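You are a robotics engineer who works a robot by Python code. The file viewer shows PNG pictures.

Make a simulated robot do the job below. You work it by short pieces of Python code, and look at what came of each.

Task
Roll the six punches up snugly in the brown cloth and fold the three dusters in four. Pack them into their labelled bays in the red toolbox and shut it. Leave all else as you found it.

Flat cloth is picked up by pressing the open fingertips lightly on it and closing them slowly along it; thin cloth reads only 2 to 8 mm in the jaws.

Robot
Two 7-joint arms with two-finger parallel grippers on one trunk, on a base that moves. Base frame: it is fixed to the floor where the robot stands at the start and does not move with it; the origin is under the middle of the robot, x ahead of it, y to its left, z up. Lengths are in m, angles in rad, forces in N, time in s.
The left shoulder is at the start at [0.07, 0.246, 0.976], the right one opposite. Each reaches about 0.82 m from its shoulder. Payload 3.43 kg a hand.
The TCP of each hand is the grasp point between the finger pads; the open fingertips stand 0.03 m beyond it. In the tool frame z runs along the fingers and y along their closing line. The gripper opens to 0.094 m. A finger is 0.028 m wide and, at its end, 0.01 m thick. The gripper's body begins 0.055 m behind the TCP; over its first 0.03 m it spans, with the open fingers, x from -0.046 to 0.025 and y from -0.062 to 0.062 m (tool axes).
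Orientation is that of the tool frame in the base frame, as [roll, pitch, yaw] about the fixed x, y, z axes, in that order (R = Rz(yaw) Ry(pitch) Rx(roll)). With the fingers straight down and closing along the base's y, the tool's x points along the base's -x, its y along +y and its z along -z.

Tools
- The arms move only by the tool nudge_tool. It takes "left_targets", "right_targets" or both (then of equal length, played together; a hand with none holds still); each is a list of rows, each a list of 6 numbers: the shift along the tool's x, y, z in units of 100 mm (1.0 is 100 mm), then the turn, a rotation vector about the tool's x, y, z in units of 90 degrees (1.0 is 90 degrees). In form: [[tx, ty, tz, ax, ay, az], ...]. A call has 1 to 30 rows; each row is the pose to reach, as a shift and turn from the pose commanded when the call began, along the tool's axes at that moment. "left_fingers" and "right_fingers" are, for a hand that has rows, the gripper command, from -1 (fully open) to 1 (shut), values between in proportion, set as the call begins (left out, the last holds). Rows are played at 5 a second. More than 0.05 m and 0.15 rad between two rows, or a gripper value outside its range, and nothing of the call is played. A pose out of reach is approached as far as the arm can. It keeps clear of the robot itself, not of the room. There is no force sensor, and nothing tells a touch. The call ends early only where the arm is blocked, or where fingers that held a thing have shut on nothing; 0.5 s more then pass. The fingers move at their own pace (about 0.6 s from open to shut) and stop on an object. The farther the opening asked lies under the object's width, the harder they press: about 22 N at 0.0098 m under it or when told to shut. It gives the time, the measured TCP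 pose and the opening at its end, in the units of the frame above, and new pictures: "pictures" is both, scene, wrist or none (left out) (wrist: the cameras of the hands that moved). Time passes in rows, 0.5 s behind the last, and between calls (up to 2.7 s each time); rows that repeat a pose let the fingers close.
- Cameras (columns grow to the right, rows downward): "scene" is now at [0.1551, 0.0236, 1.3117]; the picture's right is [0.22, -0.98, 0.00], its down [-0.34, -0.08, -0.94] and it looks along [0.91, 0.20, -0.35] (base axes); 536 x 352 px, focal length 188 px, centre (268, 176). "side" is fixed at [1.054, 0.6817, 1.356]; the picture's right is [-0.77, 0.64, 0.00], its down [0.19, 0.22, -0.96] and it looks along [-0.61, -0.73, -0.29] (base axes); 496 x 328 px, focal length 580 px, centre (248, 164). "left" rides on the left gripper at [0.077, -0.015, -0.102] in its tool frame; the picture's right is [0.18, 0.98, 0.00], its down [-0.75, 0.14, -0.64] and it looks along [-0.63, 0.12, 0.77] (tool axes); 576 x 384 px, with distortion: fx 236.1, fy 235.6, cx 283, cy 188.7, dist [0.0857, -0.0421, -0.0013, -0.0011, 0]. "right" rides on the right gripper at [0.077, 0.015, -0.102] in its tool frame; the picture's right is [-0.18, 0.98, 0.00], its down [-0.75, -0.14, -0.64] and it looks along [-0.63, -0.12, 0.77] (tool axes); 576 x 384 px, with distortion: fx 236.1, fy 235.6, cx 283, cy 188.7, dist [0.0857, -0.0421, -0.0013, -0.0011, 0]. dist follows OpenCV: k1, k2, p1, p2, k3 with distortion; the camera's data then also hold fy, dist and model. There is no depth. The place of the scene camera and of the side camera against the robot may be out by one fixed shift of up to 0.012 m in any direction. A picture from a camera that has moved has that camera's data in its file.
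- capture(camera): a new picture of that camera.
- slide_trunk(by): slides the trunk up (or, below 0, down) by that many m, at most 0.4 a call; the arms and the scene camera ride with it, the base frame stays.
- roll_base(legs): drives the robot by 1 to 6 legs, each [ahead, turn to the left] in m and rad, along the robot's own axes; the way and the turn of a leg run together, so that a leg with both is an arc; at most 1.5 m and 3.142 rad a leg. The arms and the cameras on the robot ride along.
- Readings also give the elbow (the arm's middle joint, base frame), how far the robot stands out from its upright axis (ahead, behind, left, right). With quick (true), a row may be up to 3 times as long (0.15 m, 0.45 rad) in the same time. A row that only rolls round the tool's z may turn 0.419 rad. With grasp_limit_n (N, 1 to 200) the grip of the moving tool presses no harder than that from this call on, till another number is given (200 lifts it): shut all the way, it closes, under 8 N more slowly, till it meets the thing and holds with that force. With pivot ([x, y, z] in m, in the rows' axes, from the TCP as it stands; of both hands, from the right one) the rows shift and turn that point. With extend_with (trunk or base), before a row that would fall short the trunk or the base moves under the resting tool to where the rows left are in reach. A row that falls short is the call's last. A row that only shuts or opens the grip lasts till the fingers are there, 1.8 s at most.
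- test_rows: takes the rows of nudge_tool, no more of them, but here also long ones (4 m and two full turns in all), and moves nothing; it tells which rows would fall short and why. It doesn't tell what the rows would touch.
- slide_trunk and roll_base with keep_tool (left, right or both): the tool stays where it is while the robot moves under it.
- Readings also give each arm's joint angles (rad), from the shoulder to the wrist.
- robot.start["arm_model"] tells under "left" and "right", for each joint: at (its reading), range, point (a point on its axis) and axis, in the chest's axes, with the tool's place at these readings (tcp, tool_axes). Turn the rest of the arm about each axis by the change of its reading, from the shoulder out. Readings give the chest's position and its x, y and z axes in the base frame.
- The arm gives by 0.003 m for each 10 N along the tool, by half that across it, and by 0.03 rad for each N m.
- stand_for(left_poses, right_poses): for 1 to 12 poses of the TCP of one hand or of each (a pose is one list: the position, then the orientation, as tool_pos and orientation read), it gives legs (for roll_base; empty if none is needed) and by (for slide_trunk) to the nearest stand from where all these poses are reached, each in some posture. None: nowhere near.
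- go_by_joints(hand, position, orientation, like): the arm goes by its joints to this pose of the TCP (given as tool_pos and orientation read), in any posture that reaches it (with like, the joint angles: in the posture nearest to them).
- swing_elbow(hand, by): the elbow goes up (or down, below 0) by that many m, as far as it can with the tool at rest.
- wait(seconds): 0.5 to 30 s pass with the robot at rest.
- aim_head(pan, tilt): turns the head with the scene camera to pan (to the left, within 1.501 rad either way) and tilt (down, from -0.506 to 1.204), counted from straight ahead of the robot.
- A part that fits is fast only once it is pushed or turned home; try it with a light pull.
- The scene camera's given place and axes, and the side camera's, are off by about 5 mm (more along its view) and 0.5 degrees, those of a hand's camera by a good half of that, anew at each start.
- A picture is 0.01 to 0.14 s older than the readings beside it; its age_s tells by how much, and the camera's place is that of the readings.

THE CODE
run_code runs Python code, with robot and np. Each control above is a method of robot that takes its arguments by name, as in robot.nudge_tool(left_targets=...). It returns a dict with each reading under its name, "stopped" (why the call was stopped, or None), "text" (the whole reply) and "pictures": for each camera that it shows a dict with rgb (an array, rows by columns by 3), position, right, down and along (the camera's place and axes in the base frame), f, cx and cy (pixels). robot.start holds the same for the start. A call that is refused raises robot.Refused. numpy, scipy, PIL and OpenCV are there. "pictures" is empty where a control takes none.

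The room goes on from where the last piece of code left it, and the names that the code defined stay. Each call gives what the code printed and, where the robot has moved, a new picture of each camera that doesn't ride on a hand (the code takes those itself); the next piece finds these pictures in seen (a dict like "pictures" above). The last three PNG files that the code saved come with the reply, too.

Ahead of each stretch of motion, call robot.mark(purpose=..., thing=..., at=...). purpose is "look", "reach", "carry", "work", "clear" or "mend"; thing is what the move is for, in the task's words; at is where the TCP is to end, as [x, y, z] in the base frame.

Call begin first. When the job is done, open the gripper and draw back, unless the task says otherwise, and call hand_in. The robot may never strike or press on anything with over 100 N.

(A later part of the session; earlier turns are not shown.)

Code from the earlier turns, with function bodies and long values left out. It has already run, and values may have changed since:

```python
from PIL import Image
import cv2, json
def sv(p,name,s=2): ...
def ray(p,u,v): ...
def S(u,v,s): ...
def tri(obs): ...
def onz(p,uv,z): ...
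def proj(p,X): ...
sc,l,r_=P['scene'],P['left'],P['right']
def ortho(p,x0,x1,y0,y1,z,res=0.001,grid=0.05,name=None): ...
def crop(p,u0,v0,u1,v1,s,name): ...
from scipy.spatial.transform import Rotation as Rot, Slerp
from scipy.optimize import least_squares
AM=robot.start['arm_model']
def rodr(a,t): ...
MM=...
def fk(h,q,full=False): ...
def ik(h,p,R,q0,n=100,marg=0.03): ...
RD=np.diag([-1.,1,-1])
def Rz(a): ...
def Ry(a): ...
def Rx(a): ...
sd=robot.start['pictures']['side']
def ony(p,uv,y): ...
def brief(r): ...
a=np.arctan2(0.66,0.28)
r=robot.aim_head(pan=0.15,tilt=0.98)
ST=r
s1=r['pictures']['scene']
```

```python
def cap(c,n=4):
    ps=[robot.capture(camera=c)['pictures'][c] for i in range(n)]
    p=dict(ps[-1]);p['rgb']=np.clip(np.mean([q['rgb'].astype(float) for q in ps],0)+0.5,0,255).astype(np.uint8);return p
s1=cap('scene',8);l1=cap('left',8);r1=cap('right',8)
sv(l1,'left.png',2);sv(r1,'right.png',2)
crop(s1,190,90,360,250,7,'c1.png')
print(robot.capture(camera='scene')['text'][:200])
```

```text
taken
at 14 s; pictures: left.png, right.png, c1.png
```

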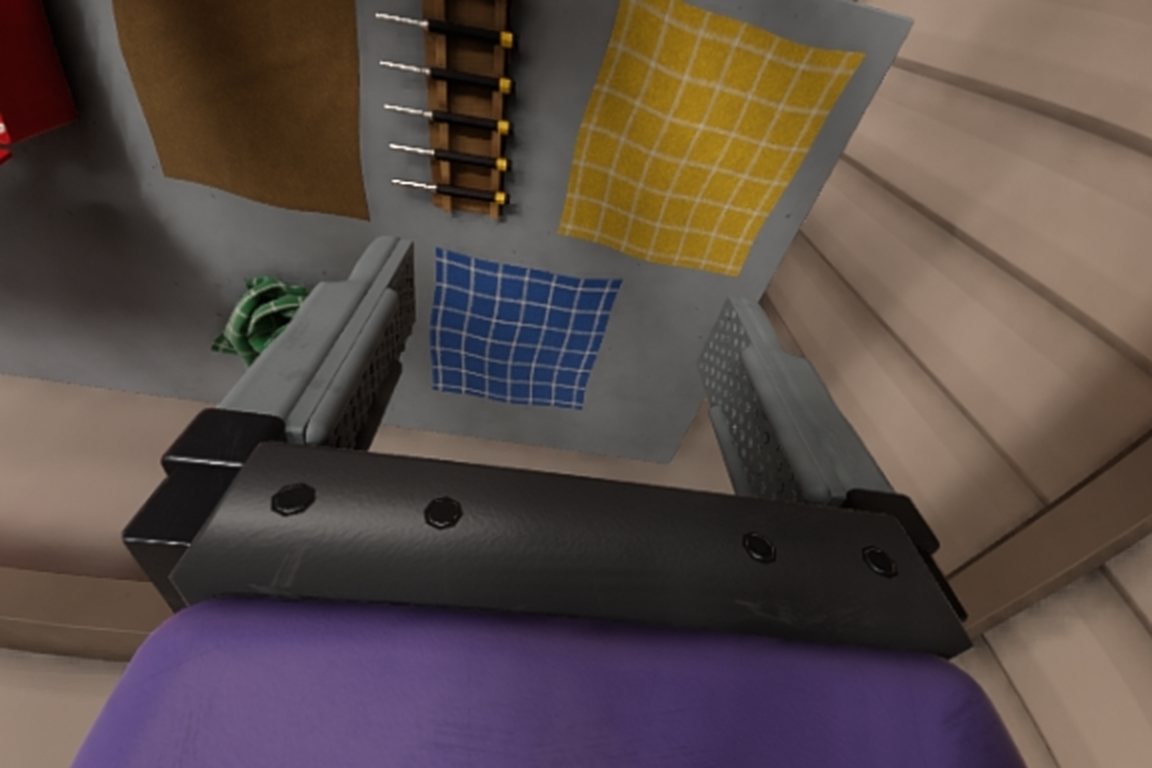

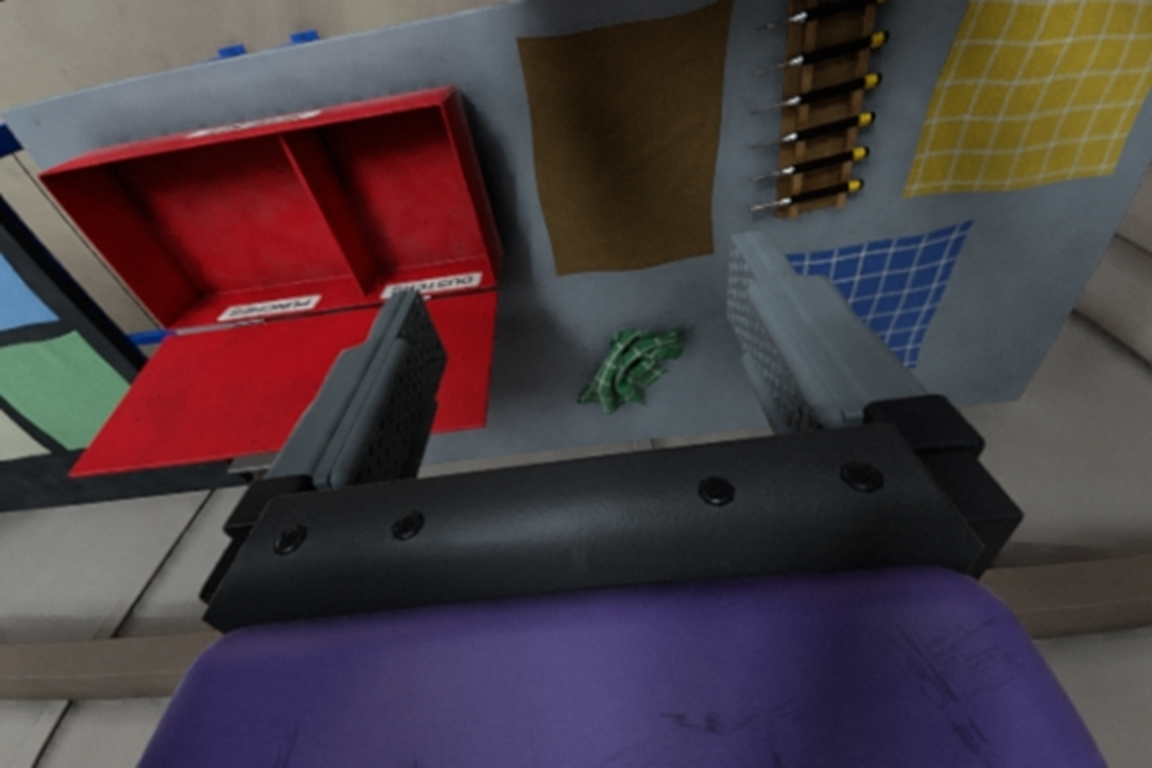

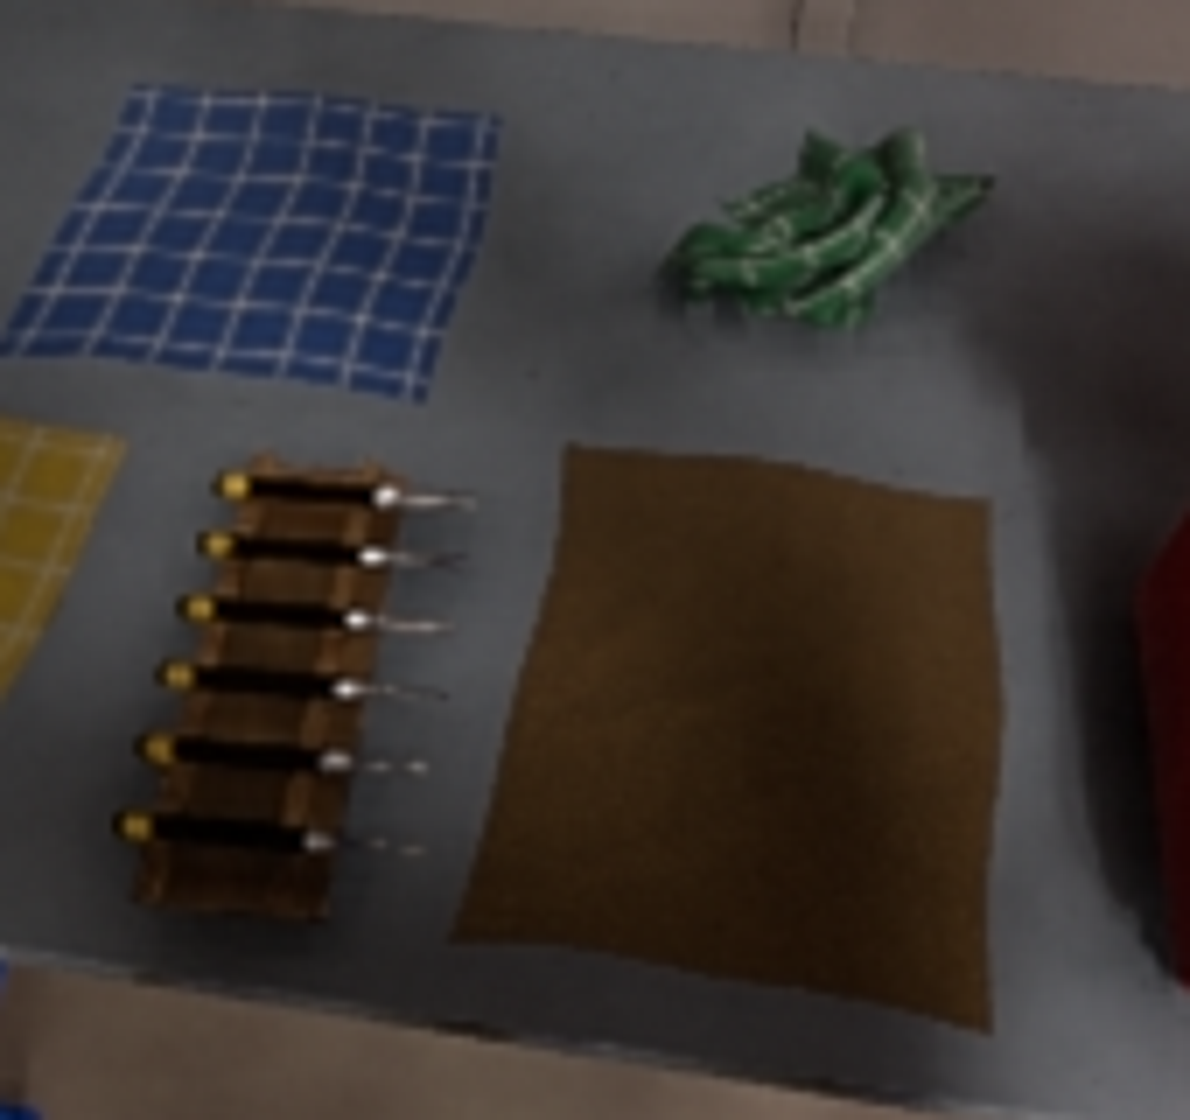

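```python
T=lambda a,b,c:tri([(p,S(*uv,s)) for p,uv,s in((s1,a,3),(l1,b,2),(r1,c,2)) if uv])
print('brown BL',T((811,461),(370,220),(713,253)))
print('brown BR',T((994,484),(164,176),(558,275)))
print('brown FR',T((995,712),None,(517,38)))
print('yel BR',T((624,458),(558,234),(903,197)))
print('yel BL',T((440,429),(739,276),(1114,174)))
print('yel FL',T((308,601),(864,53),None))
print('blue FL',T((565,421),(622,280),(973,221)))
print('blue FR',T((752,442),(437,248),None))
print('blue BL',T((627,306),(582,409),None))
print('blue BR',T((785,319),(432,390),None))
for i,(a,b,c) in enumerate([((670,478),(502,198),(855,187)),((662,503),(503,164),(860,154)),((656,530),(504,127),(865,120)),((646,559),(505,86),(872,81)),((638,591),(507,40),(879,40))]):
    print('cap',i,T(a,b,c))
ortho(l1,0.55,1.0,0.45,1.05,0.856,0.0005,0.05,'o1.png')
ortho(r1,0.55,1.0,0.45,1.05,0.856,0.0005,0.05,'o2.png')
crop(l1,180,0,270,120,9,'c1.png')
```

```text
brown BL (array([0.8981, 0.7298, 0.859 ]), [0.0059, 0.0008, 0.0052])
brown BR (array([0.8847, 0.4949, 0.8661]), [0.0043, 0.0003, 0.0045])
brown FR (array([0.5932, 0.5091, 0.8667]), [0.0027, 0.0027])
yel BR (array([0.8691, 0.9774, 0.8606]), [0.0052, 0.0016, 0.0045])
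yel BL (array([0.89  , 1.2467, 0.8578]), [0.0075, 0.0024, 0.0052])
yel FL (array([0.6203, 1.2688, 0.8581]), [0.0034, 0.0034])
blue FL (array([0.9233, 1.08  , 0.8605]), [0.0056, 0.0009, 0.0048])
blue FR (array([0.9157, 0.8172, 0.8681]), [0.0007, 0.0007])
blue BL (array([1.1678, 1.0685, 0.8805]), [0.0017, 0.0017])
blue BR (array([1.1658, 0.811 , 0.8827]), [0.0013, 0.0013])
cap 0 (array([0.8294, 0.9003, 0.8812]), [0.0041, 0.0012, 0.0034])
cap 1 (array([0.789 , 0.8985, 0.8823]), [0.0045, 0.001, 0.0037])
cap 2 (array([0.7506, 0.8962, 0.8811]), [0.0034, 0.0008, 0.0029])
cap 3 (array([0.7103, 0.895 , 0.883 ]), [0.0041, 0.0013, 0.0029])
cap 4 (array([0.6713, 0.8937, 0.8813]), [0.0031, 0.0013, 0.0019])
at 14 s; pictures: o1.png, o2.png, c1.png
```

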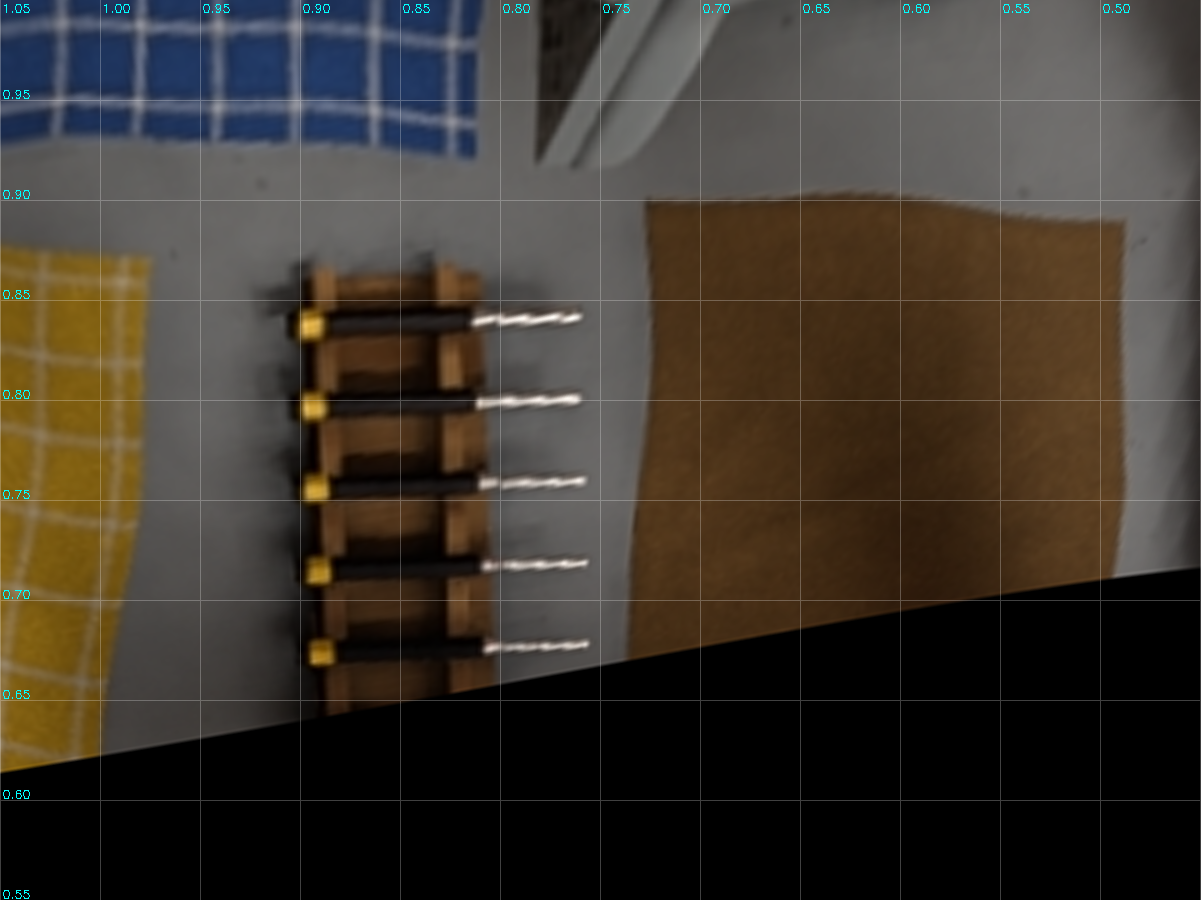

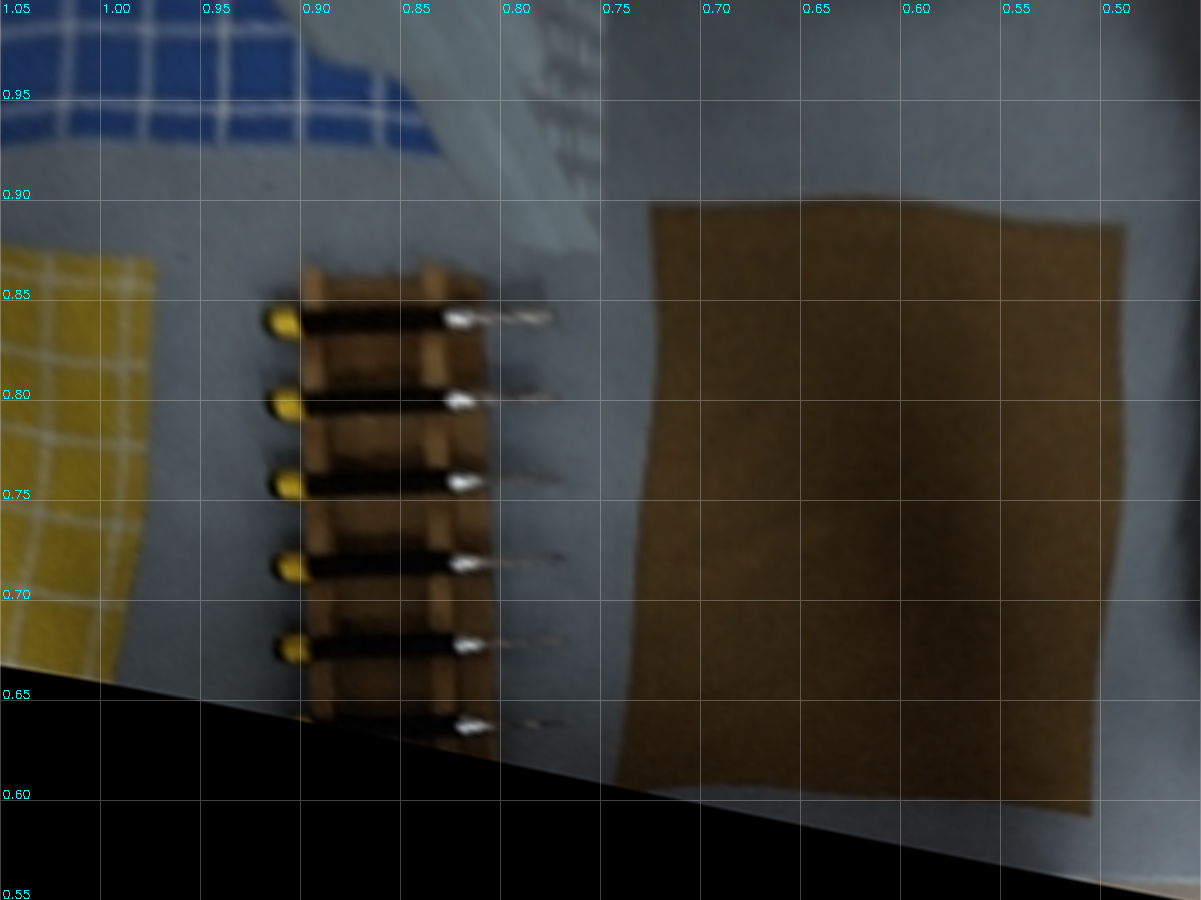

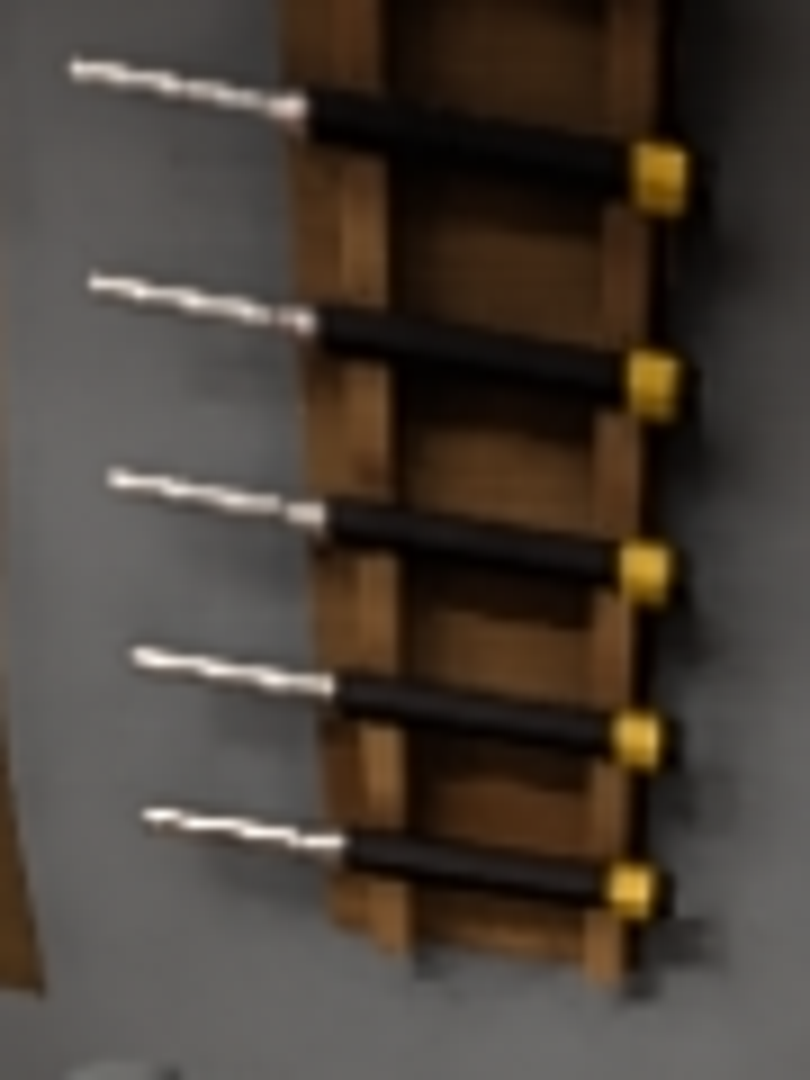

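```python
from scipy.interpolate import PchipInterpolator
def pose(r,h): return np.array(r[h+'_tool_pos'],float),Rot.from_euler('xyz',r[h+'_orientation']).as_matrix()
CMD={h:pose(ST,h) for h in('left','right')}
def resync(hs=('left','right')):
    for h in hs: CMD[h]=pose(ST,h)
def fing(op): return float(np.clip(1-2*op/0.094,-1,1))
def RO(yaw,tx=0,ty=0):
    # fingers down, turned by yaw about base z, then tilted about base x / base y (deg)
    return Ry(ty)@Rx(tx)@Rz(yaw)@RD
def plan(W,v=0.2,w=0.6,ease=0.5):
    # W: {hand:[(p,R),...]} same length; v scalar or per-segment list
    n=len(next(iter(W.values())));vs=np.array(v if np.ndim(v) else [v]*n,float)
    PP={};RV={}
    for h,wp in W.items():
        p0,R0=CMD[h];PP[h]=np.array([p0]+[np.array(a[0],float) for a in wp])
        Rs=[R0]+[a[1] for a in wp];RV[h]=Rs
    seg=np.zeros(n)
    for h in W:
        for i in range(n):
            ang=np.linalg.norm(Rot.from_matrix(RV[h][i+1]@RV[h][i].T).as_rotvec())
            seg[i]=max(seg[i],np.linalg.norm(PP[h][i+1]-PP[h][i])/vs[i],ang/w,1e-3)
    U=np.r_[0,np.cumsum(seg)];u=np.linspace(0,U[-1],600);dens=np.zeros(599);F={}
    for h in W:
        Rm=RV[h][len(RV[h])//2]
        rv=np.array([Rot.from_matrix(R@Rm.T).as_rotvec() for R in RV[h]])
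        fp=PchipInterpolator(U,PP[h]);fr=PchipInterpolator(U,rv);F[h]=(fp,fr,Rm)
        vv=vs[np.clip(np.searchsorted(U,(u[1:]+u[:-1])/2)-1,0,n-1)]
        dens=np.maximum(dens,np.maximum(np.linalg.norm(np.diff(fp(u),axis=0),axis=1)/vv,np.linalg.norm(np.diff(fr(u),axis=0),axis=1)/w))
    dens=np.maximum(dens,0.5*(u[1]-u[0]))
    tt=np.r_[0,np.cumsum(dens)];Tt=tt[-1];e=min(ease,Tt);N=max(1,int(np.ceil((Tt+e)/0.2)))
    out={h:[] for h in W}
    for k in range(1,N+1):
        t=k/N*(Tt+e)
        s=t if e==0 else (t*t/(2*e) if t<e else (t-e/2 if t<Tt else Tt-(Tt+e-t)**2/(2*e)))
        uu=np.interp(s,tt,u)
        for h in W:
            fp,fr,Rm=F[h];out[h].append((fp(uu),Rot.from_rotvec(fr(uu)).as_matrix()@Rm))
    return out
def rows(h,ps):
    p0,R0=CMD[h]
    return [[float(x) for x in np.r_[R0.T@(p-p0)*10,Rot.from_matrix(R0.T@R).as_rotvec()/(np.pi/2)]] for p,R in ps]
def play(PL,fl=None,fr=None,show=True,**kw):
    global ST
    N=len(next(iter(PL.values())));i=0
    while i<N:
        m=N-i if N-i<=30 else (30 if N-i>40 else (N-i+1)//2)
        a={h+'_targets':rows(h,PL[h][i:i+m]) for h in PL}
        if i==0:
            if fl is not None:a['left_fingers']=fing(fl)
            if fr is not None:a['right_fingers']=fing(fr)
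        ST=robot.nudge_tool(**a,**kw)
        for h in PL:CMD[h]=PL[h][i+m-1]
        i+=m
        if ST['stopped']:
            print('STOPPED',ST['stopped']);resync(list(PL));break
    if show:
        for h in PL:
            p,R=pose(ST,h)
            print('t%.1f'%ST['time_s'],h,p,'err mm',((p-CMD[h][0])*1000).round(1),'deg',np.degrees(Rot.from_matrix(R@CMD[h][1].T).as_rotvec()).round(1),'open',ST[h+'_opening'],'elb',ST[h+'_elbow'],'rows',N)
    return ST
def go(L=None,R=None,v=0.2,w=0.6,fl=None,fr=None,ease=0.5,show=True,**kw):
    W={h:x for h,x in(('left',L),('right',R)) if x}
    return play(plan(W,v,w,ease),fl,fr,show,**kw)
def test(L=None,R=None,v=0.2,w=0.6):
    W={h:x for h,x in(('left',L),('right',R)) if x};PL=plan(W,v,w);N=len(next(iter(PL.values())))
    idx=np.unique(np.linspace(0,N-1,min(N,30)).round().astype(int))
    r=robot.test_rows(**{h+'_targets':rows(h,[PL[h][i] for i in idx]) for h in PL});print(N,'rows:',r['text'])
def grip(fl=None,fr=None,n=1,**kw):
    PL={h:[CMD[h]]*n for h,f in(('left',fl),('right',fr)) if f is not None}
    return play(PL,fl,fr,**kw)
RL=RO(-90+2);RR=RO(90)
test(L=[([0.72,0.90,1.15],RO(-60)),([0.75,0.857,0.96],RL)],R=[([0.63,0.50,1.2],RO(60)),([0.64,0.47,1.04],RR)])
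test(L=[([0.72,0.90,1.15],RO(-60)),([0.632,0.85,0.96],RL),([0.632,0.85,0.905],RL),([0.632,0.85,0.96],RL),([0.70,0.645,0.96],RL),([0.70,0.645,0.89],RL),([0.615,0.69,0.885],RL),([0.885,0.69,0.885],RL)])
test(R=[([0.63,0.50,1.2],RO(60)),([0.64,0.47,1.04],RR),([0.61,0.55,0.885],RR),([0.885,0.55,0.885],RR)])
```

```text
17 rows: every row is in reach
37 rows: every row is in reach
29 rows: every row is in reach
at 14 s; pictures: scene, side
```

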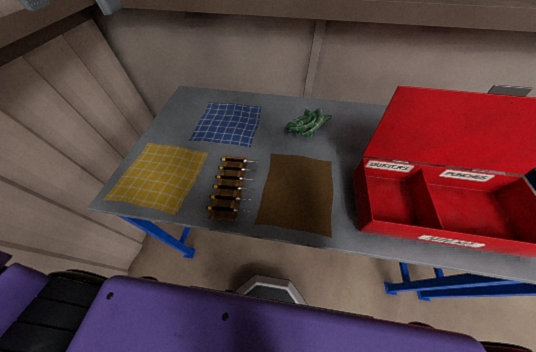

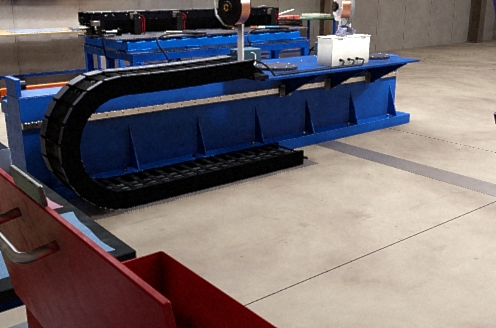

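```python
robot.mark(purpose='reach',thing='the first punch',at=[0.633,0.853,0.96])
r=go(L=[([0.66,0.90,1.15],RO(-55)),([0.633,0.853,0.96],RL)],R=[([0.63,0.50,1.22],RO(55)),([0.65,0.47,1.04],RR)],fl=0.032,fr=0.05,v=0.22,w=0.65)
brief(r)
l2=cap('left');r2=cap('right');sv(l2,'left.png',2);sv(r2,'right.png',2)
```

```text
t17.5 left [0.6329 0.8525 0.9599] err mm [-0.1 -0.5 -0.1] deg [0.1 0.2 0. ] open 0.0317 elb [0.502, 1.161, 1.166] rows 15
t17.5 right [0.65   0.4697 1.0398] err mm [-0.  -0.3 -0.2] deg [ 0.2 -0.2  0.1] open 0.0502 elb [0.505, 0.175, 1.157] rows 15
t 17.5 stopped None base [0.2757, 0.6676, -0.014] chest [0.28, 0.6656, 1.1554]
  left [0.6329, 0.8525, 0.9599] [-3.138, -0.002, 1.606] open 0.0317 q [1.669, 1.148, 1.452, 2.395, -0.977, -1.847, 0.305] elb [0.502, 1.161, 1.166]
  right [0.65, 0.4697, 1.0398] [-3.138, 0.003, -1.569] open 0.0502 q [1.525, 1.075, 1.866, 2.285, -0.634, -2.217, 0.421] elb [0.505, 0.175, 1.157]
at 17 s; pictures: scene, side, left.png, right.png
```

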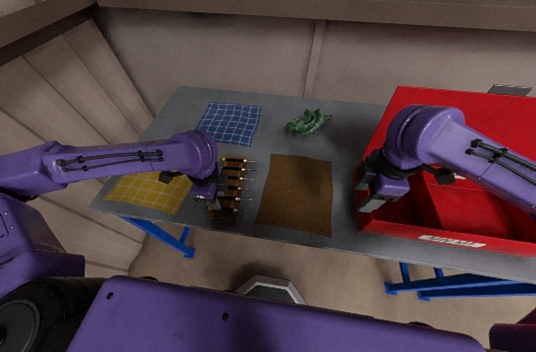

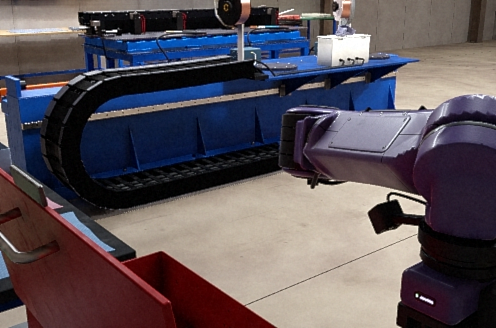

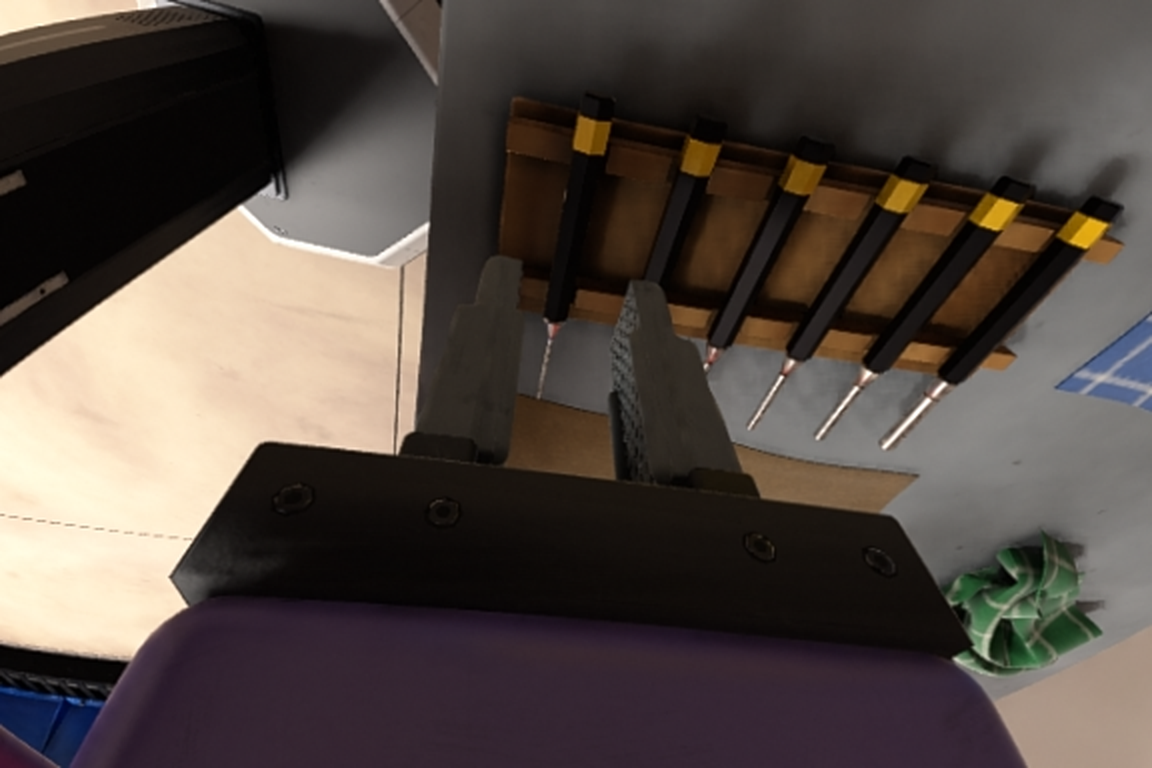

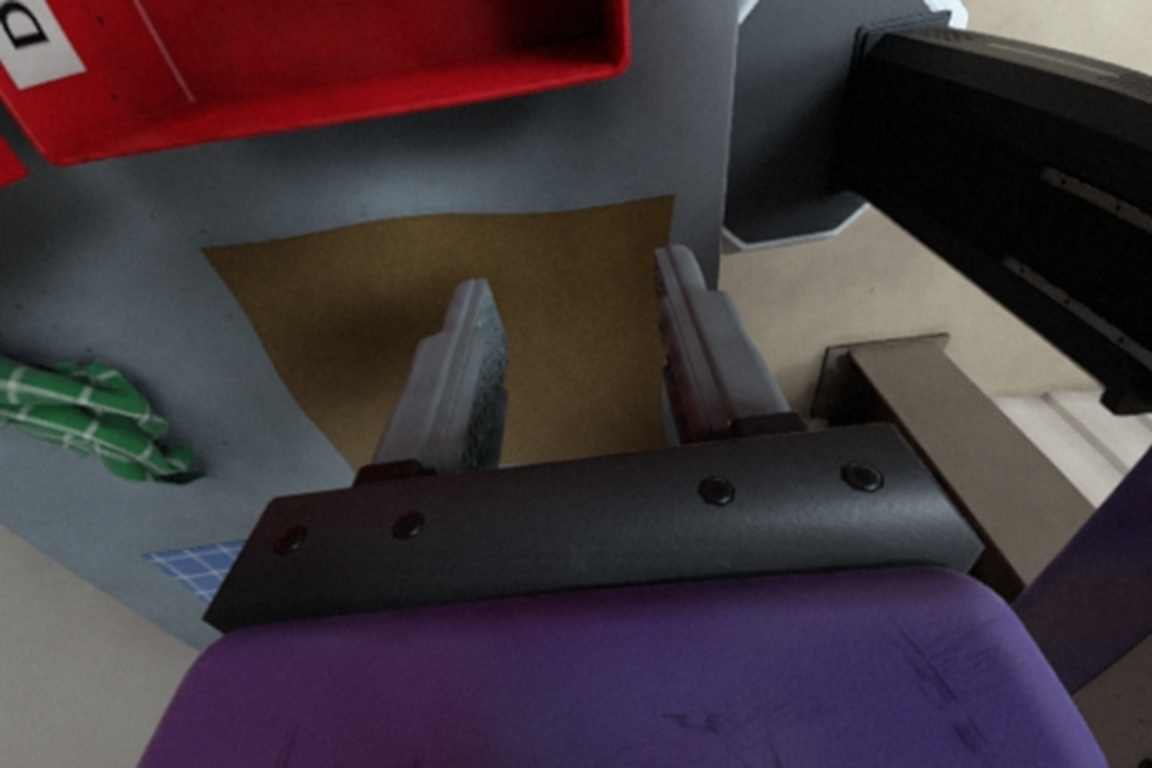

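```python
def sheet(items,name,half=9,s=12,cols=8):
    tiles=[]
    for p,(u,v),lab in items:
        M=np.array([[1/s,0,u-half+0.5/s],[0,1/s,v-half+0.5/s]])
        t=cv2.warpAffine(p['rgb'],M,(2*half*s,2*half*s),flags=cv2.INTER_CUBIC|cv2.WARP_INVERSE_MAP)
        t=np.clip((t.astype(float)-t.min())*255/max(1,(t.max()-t.min())),0,255).astype(np.uint8).copy()
        c=half*s;cv2.drawMarker(t,(c,c),(255,0,255),cv2.MARKER_CROSS,14,1);cv2.putText(t,lab,(2,14),0,0.5,(0,255,0),1);tiles.append(t)
    while len(tiles)%cols:tiles.append(np.zeros_like(tiles[0]))
    Image.fromarray(np.vstack([np.hstack(tiles[i:i+cols]) for i in range(0,len(tiles),cols)])).save(name)
IM=dict(s1=s1,l1=l1,r1=r1,l2=l2,r2=r2)
OB={'brBL':dict(s1=(811,461),l1=(370,220),r1=(713,253),l2=(919,475)),
'brBR':dict(s1=(994,484),l1=(164,176),r1=(558,275),r2=(203,248)),
'brFR':dict(s1=(995,712),r1=(517,38),r2=(674,196)),
'blFR':dict(s1=(752,442),l1=(437,248),l2=(1055,387)),
'blBR':dict(s1=(785,319),l1=(432,390),r2=(143,554)),
'blFL':dict(s1=(565,421),l1=(622,280),r1=(973,221)),
'yBR':dict(s1=(624,458),l1=(558,234),r1=(903,197)),
'yBL':dict(s1=(440,429),l1=(739,276),r1=(1114,174)),
'c0':dict(s1=(670,478),l1=(501,198),r1=(855,187),l2=(1083,231)),
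'c2':dict(s1=(656,530),l1=(503,127),r1=(865,120),l2=(901,195)),
'c4':dict(s1=(638,591),l1=(507,40),r1=(879,40),l2=(700,158)),
'c5':dict(s1=(629,624),l2=(591,136)),
't0':dict(l1=(391,182),l2=(883,447)),'t1':dict(l1=(389,146),l2=(817,439)),'t2':dict(l1=(384,106),l2=(749,430)),
'boxFL':dict(s1=(1116,660),r1=(441,105),r2=(627,70))}
OB={k:{i:S(*uv,3 if i[0]=='s' else 2) for i,uv in d.items()} for k,d in OB.items()}
sheet([(IM[i],uv,k+' '+i) for k,d in OB.items() for i,uv in d.items()],'c1.png',half=8,s=11,cols=9)
```

```text
at 17 s; pictures: c1.png
```

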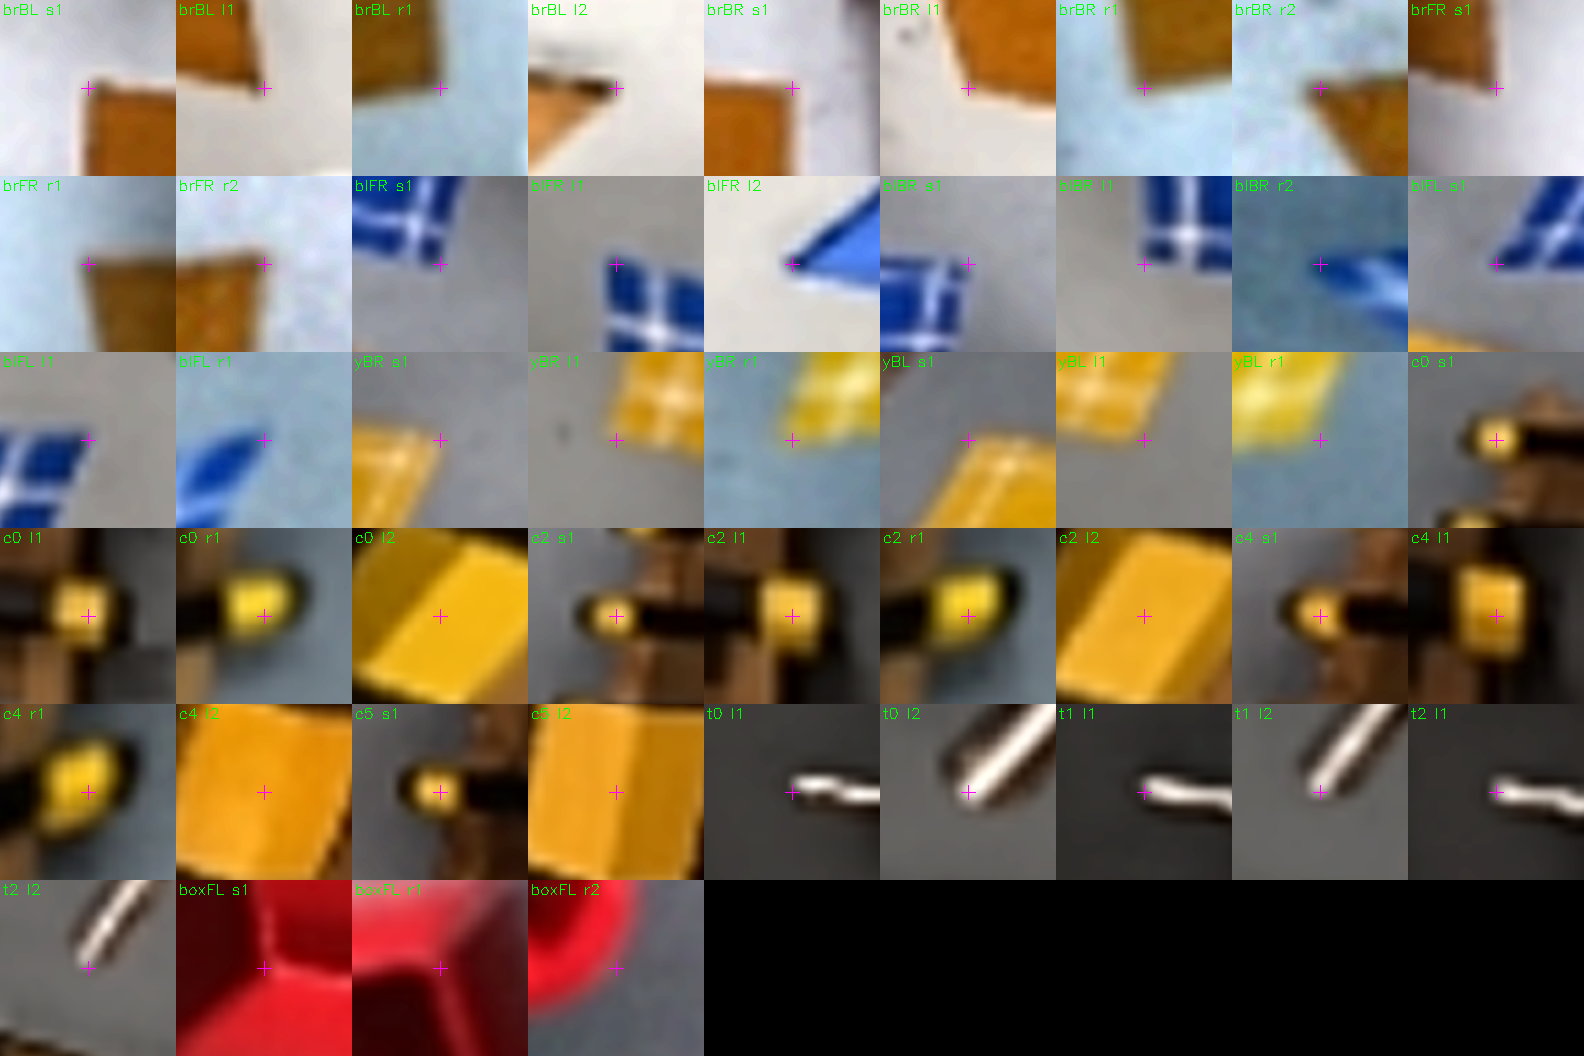

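```python
adj={('brBL','s1'):(-3,-7),('brBL','l1'):(0,8),('brBL','r1'):(3,0),('brBL','l2'):(4,3),('brBR','l1'):(2,4),('brBR','r1'):(-7,6),('brBR','r2'):(-20,0),
('brFR','s1'):(0,4),('brFR','r1'):(-7,-3),('brFR','r2'):(2,-12),('blFR','s1'):(0,3),('blFR','l1'):(-9,-9),('blFR','l2'):(-12,2),('blBR','s1'):(0,-2),('blBR','l1'):(0,-2),('blBR','r2'):(-12,-8),
('blFL','s1'):(-4,4),('blFL','l1'):(0,-5),('blFL','r1'):(6,-8),('yBR','s1'):(2,-6),('yBR','l1'):(-9,-6),('yBR','r1'):(-14,6),('yBL','s1'):(6,-5),('yBL','l1'):(-4,2),('yBL','r1'):(-6,2),
('c0','l1'):(-8,-3),('c0','r1'):(-8,-10),('c0','l2'):(-5,-8),('c2','l1'):(-2,-2),('c2','r1'):(0,-12),('c4','l1'):(0,-6),('c4','r1'):(-8,-6),('c5','s1'):(-3,-3),('c5','l2'):(8,0),
('t0','l1'):(2,-5),('t0','l2'):(-2,-5),('t1','l1'):(0,-2),('t1','l2'):(3,-4),('t2','l2'):(0,-10),('boxFL','s1'):(4,0),('boxFL','r1'):(0,-8),('boxFL','r2'):(-12,-10)}
OB2={k:{i:tuple(np.array(uv)+np.array(adj.get((k,i),(0,0)))/11) for i,uv in d.items()} for k,d in OB.items()}
def corr(p,c):
    q=dict(p);A=np.stack([p['right'],p['down'],p['along']],1)
    q['position']=np.array(p['position'])+A@c[:3];B=A@Rot.from_rotvec(c[3:]).as_matrix()
    q['right'],q['down'],q['along']=B.T;return q
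keys=list(OB2);flat=[k for k in keys if k[:2] in('br','bl','yB')]
X0=np.array([tri([(IM[i],uv) for i,uv in OB2[k].items()])[0] for k in keys])
def res(x):
    C=dict(zip('slr',x[:18].reshape(3,6)));zt=x[18];X=x[19:].reshape(-1,3);out=[]
    Q={i:corr(p,C[i[0]]) for i,p in IM.items()}
    for k,Xk in zip(keys,X):
        for i,uv in OB2[k].items():
            sg=0.4 if k in flat else (1.5 if i[1]=='2' else 0.7)
            out+=list((proj(Q[i],Xk)[0]-uv)/sg)
        if k in flat:out.append((Xk[2]-zt)/0.0004)
    out+=list(C['s'][:3]/0.007)+list(C['s'][3:]/0.007)
    for c in 'lr':out+=list(C[c][:3]/0.002)+list(C[c][3:]/0.004)
    return np.array(out)
sol=least_squares(res,np.r_[np.zeros(18),0.856,X0.ravel()],x_scale=0.001)
cov=np.linalg.inv(sol.jac.T@sol.jac)
print('rms',np.sqrt(np.mean(sol.fun**2)),'cloth z',sol.x[18],np.sqrt(cov[18,18]))
CC=dict(zip(['scene','left','right'],sol.x[:18].reshape(3,6)))
for c in CC:print(c,(CC[c][:3]*1000).round(1),np.degrees(CC[c][3:]).round(2))
for k,X in zip(keys,sol.x[19:].reshape(-1,3)):print(k,X.round(4))
_cap=cap
def cap(c,n=4): return corr(_cap(c,n),CC[c])
l2c=corr(l2,CC['left'])
zp=sol.x[19:].reshape(-1,3)[keys.index('t1')][2]
ortho(l2c,0.59,0.87,0.73,0.94,zp,0.00025,0.02,'o1.png')
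```

```text
rms 0.3915698589939397 cloth z 0.8515910887531508 0.0015588919166301934
scene [3.5 1.5 2.2] [-0.35  0.42  0.49]
left [-1.8 -0.4  0.4] [-0.04  0.03  0.11]
right [-1.6 -0.5 -1.5] [-0.18 -0.01 -0.09]
brBL [0.9026 0.7258 0.8516]
brBR [0.8917 0.4847 0.8516]
brFR [0.5923 0.5018 0.8517]
blFR [0.9221 0.8103 0.8515]
blBR [1.1957 0.8019 0.8515]
blFL [0.9264 1.0798 0.8516]
yBR [0.8736 0.9735 0.8516]
yBL [0.895  1.2447 0.8515]
c0 [0.8304 0.8954 0.8751]
c2 [0.7508 0.8928 0.8766]
c4 [0.6719 0.8903 0.8766]
c5 [0.6326 0.8886 0.8756]
t0 [0.8368 0.7638 0.8723]
t1 [0.7955 0.7646 0.8752]
t2 [0.756  0.7623 0.8739]
boxFL [0.6228 0.4199 0.9498]
at 17 s; pictures: o1.png
```

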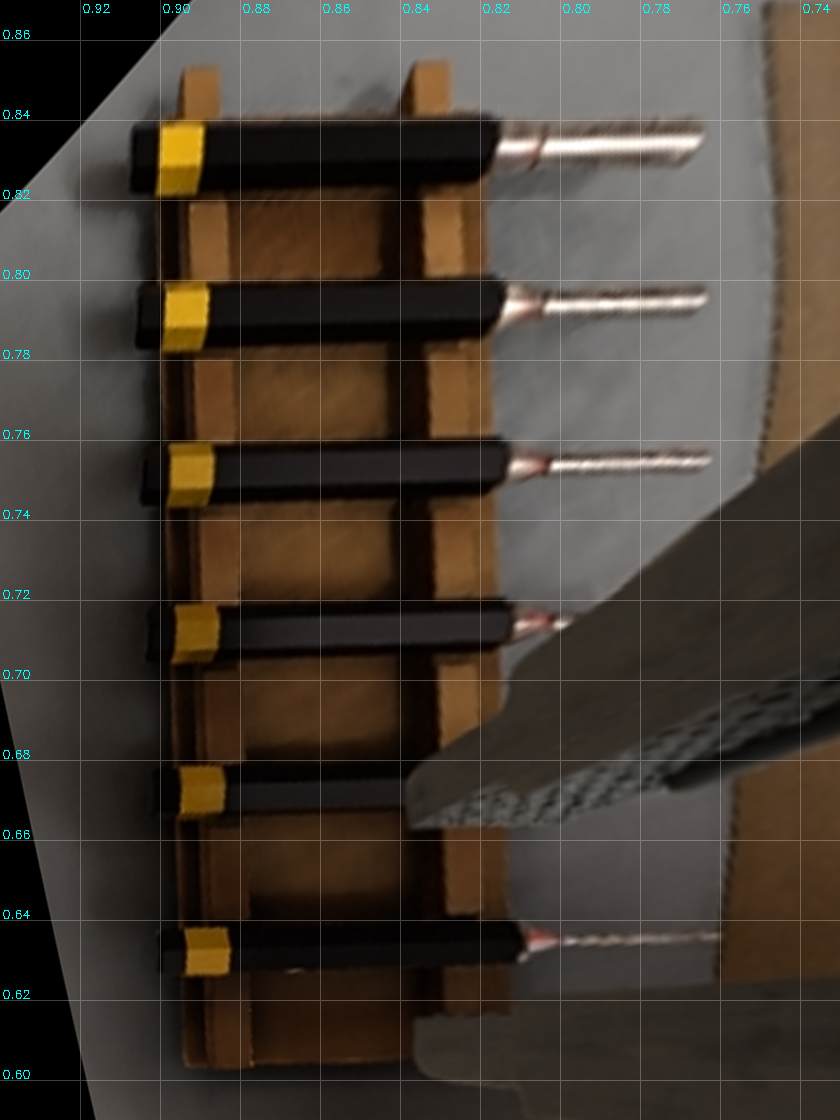

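```python
PX=[0.6335,0.673,0.713,0.7525,0.792,0.8315];PY=[0.854,0.855,0.8565,0.858,0.859,0.860]
ZG=0.8995
robot.mark(purpose='reach',thing='the first punch',at=[PX[0],PY[0],ZG])
go(L=[([PX[0],PY[0],ZG],RL)],v=0.1)
la=cap('left')
grip(fl=0,grasp_limit_n=15)
lb=cap('left')
def two(a,b,box,s,name):
    u0,v0,u1,v1=box
    im=Image.fromarray(np.hstack([a['rgb'][v0:v1,u0:u1],b['rgb'][v0:v1,u0:u1]]));im.resize((im.width*s,im.height*s),Image.BICUBIC).save(name)
two(la,lb,(200,20,380,240),4,'c1.png')
```

```text
t19.0 left [0.6344 0.8543 0.8992] err mm [ 0.9  0.3 -0.3] deg [0.1 0.2 0. ] open 0.0317 elb [0.505, 1.159, 1.142] rows 6
t20.0 left [0.6341 0.8543 0.8991] err mm [ 0.6  0.3 -0.4] deg [0.1 0.2 0.1] open 0.0115 elb [0.505, 1.159, 1.142] rows 1
at 20 s; pictures: scene, side, c1.png
```

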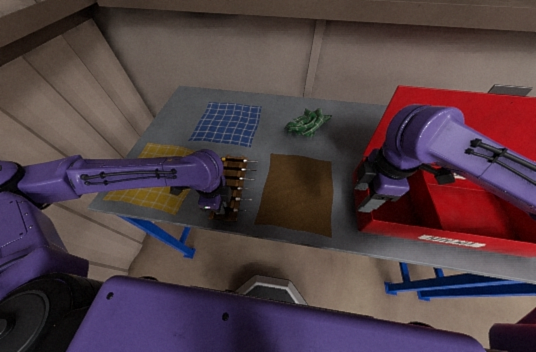

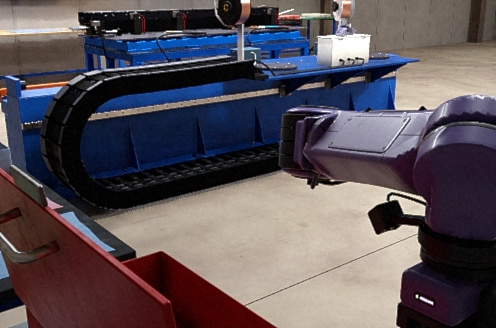

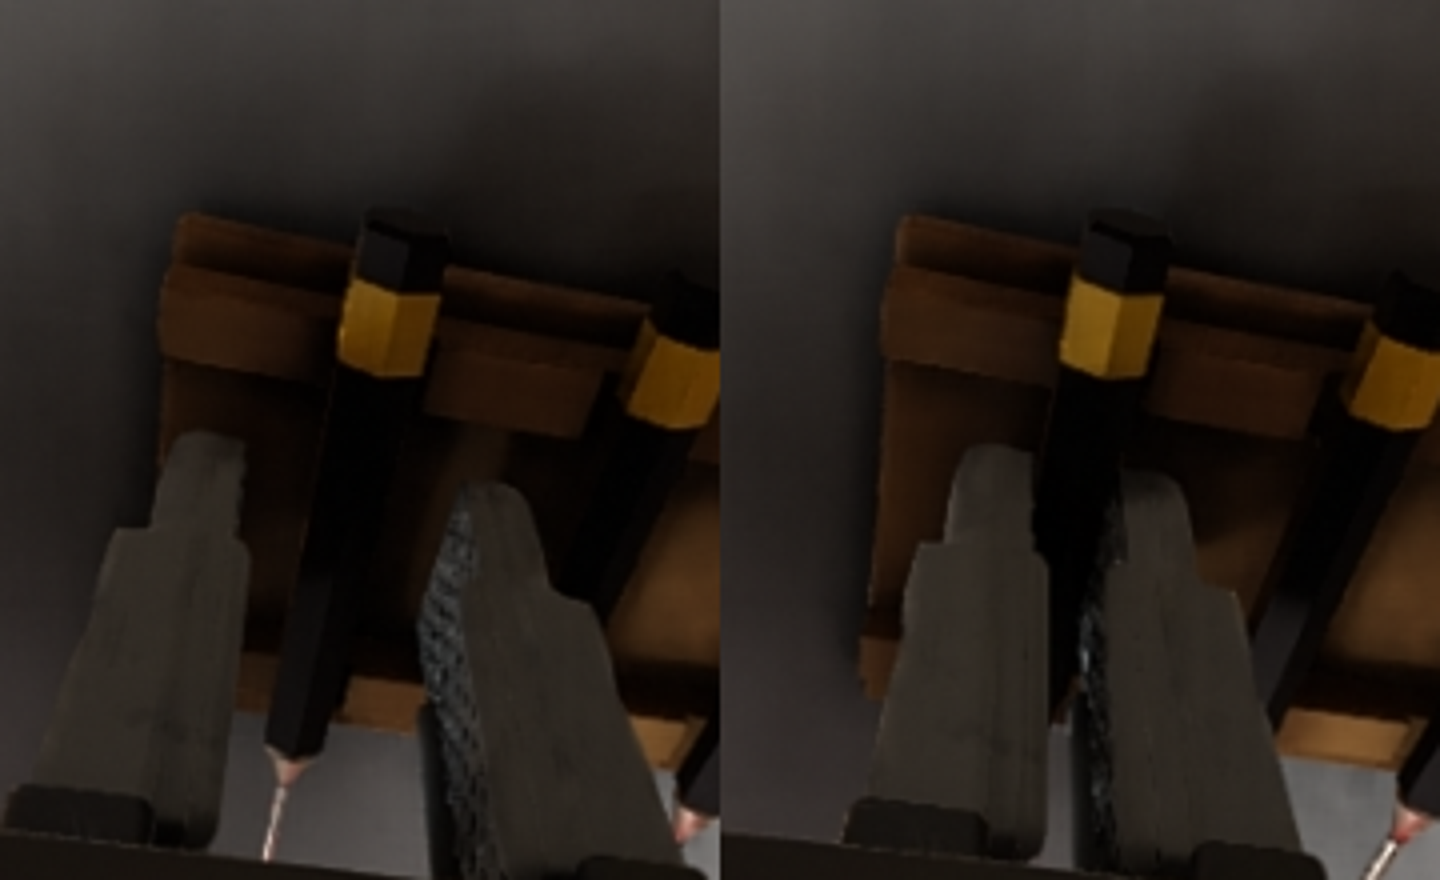

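```python
print(tri([(l2c,OB2['c5']['l2']),(la,(200+390/4-.4,20+330/4-.4))]))
a3=np.radians(-3);UX=np.array([np.cos(a3),np.sin(a3),0]);UY=np.array([-np.sin(a3),np.cos(a3),0]);O=np.array([0.603,0.621,0])
def C(s,t,z):return O+s*UX+t*UY+np.array([0,0,z])
RP=RO(-93)
def up(p,dz):return np.array(p,float)+[0,0,dz]
def carry(src,dst,hz=0.935):
    src=np.array(src);dst=np.array(dst);m=(src+dst)/2
    a=src.copy();a[2]=src[2]+0.022;m[2]=hz;b=dst.copy();b[2]=dst[2]+0.02
    return go(L=[(a,RL),(m,RO(-90.5)),(b,RP),(dst,RP)],v=[0.1,0.2,0.2,0.05])
d1=C(0.083,0.017,0.8855)
robot.mark(purpose='carry',thing='the first punch',at=list(d1))
carry(CMD['left'][0],d1)
lc=cap('left');rc=cap('right');sv(lc,'left.png');sv(rc,'right.png')
```

```text
(array([0.6324, 0.8893, 0.8794]), [0.0, 0.0])
t22.9 left [0.687  0.6337 0.8855] err mm [0.2 0.1 0. ] deg [ 0.1 -0.2  0.1] open 0.0115 elb [0.638, 0.962, 1.125] rows 12
at 23 s; pictures: scene, side, left.png, right.png
```

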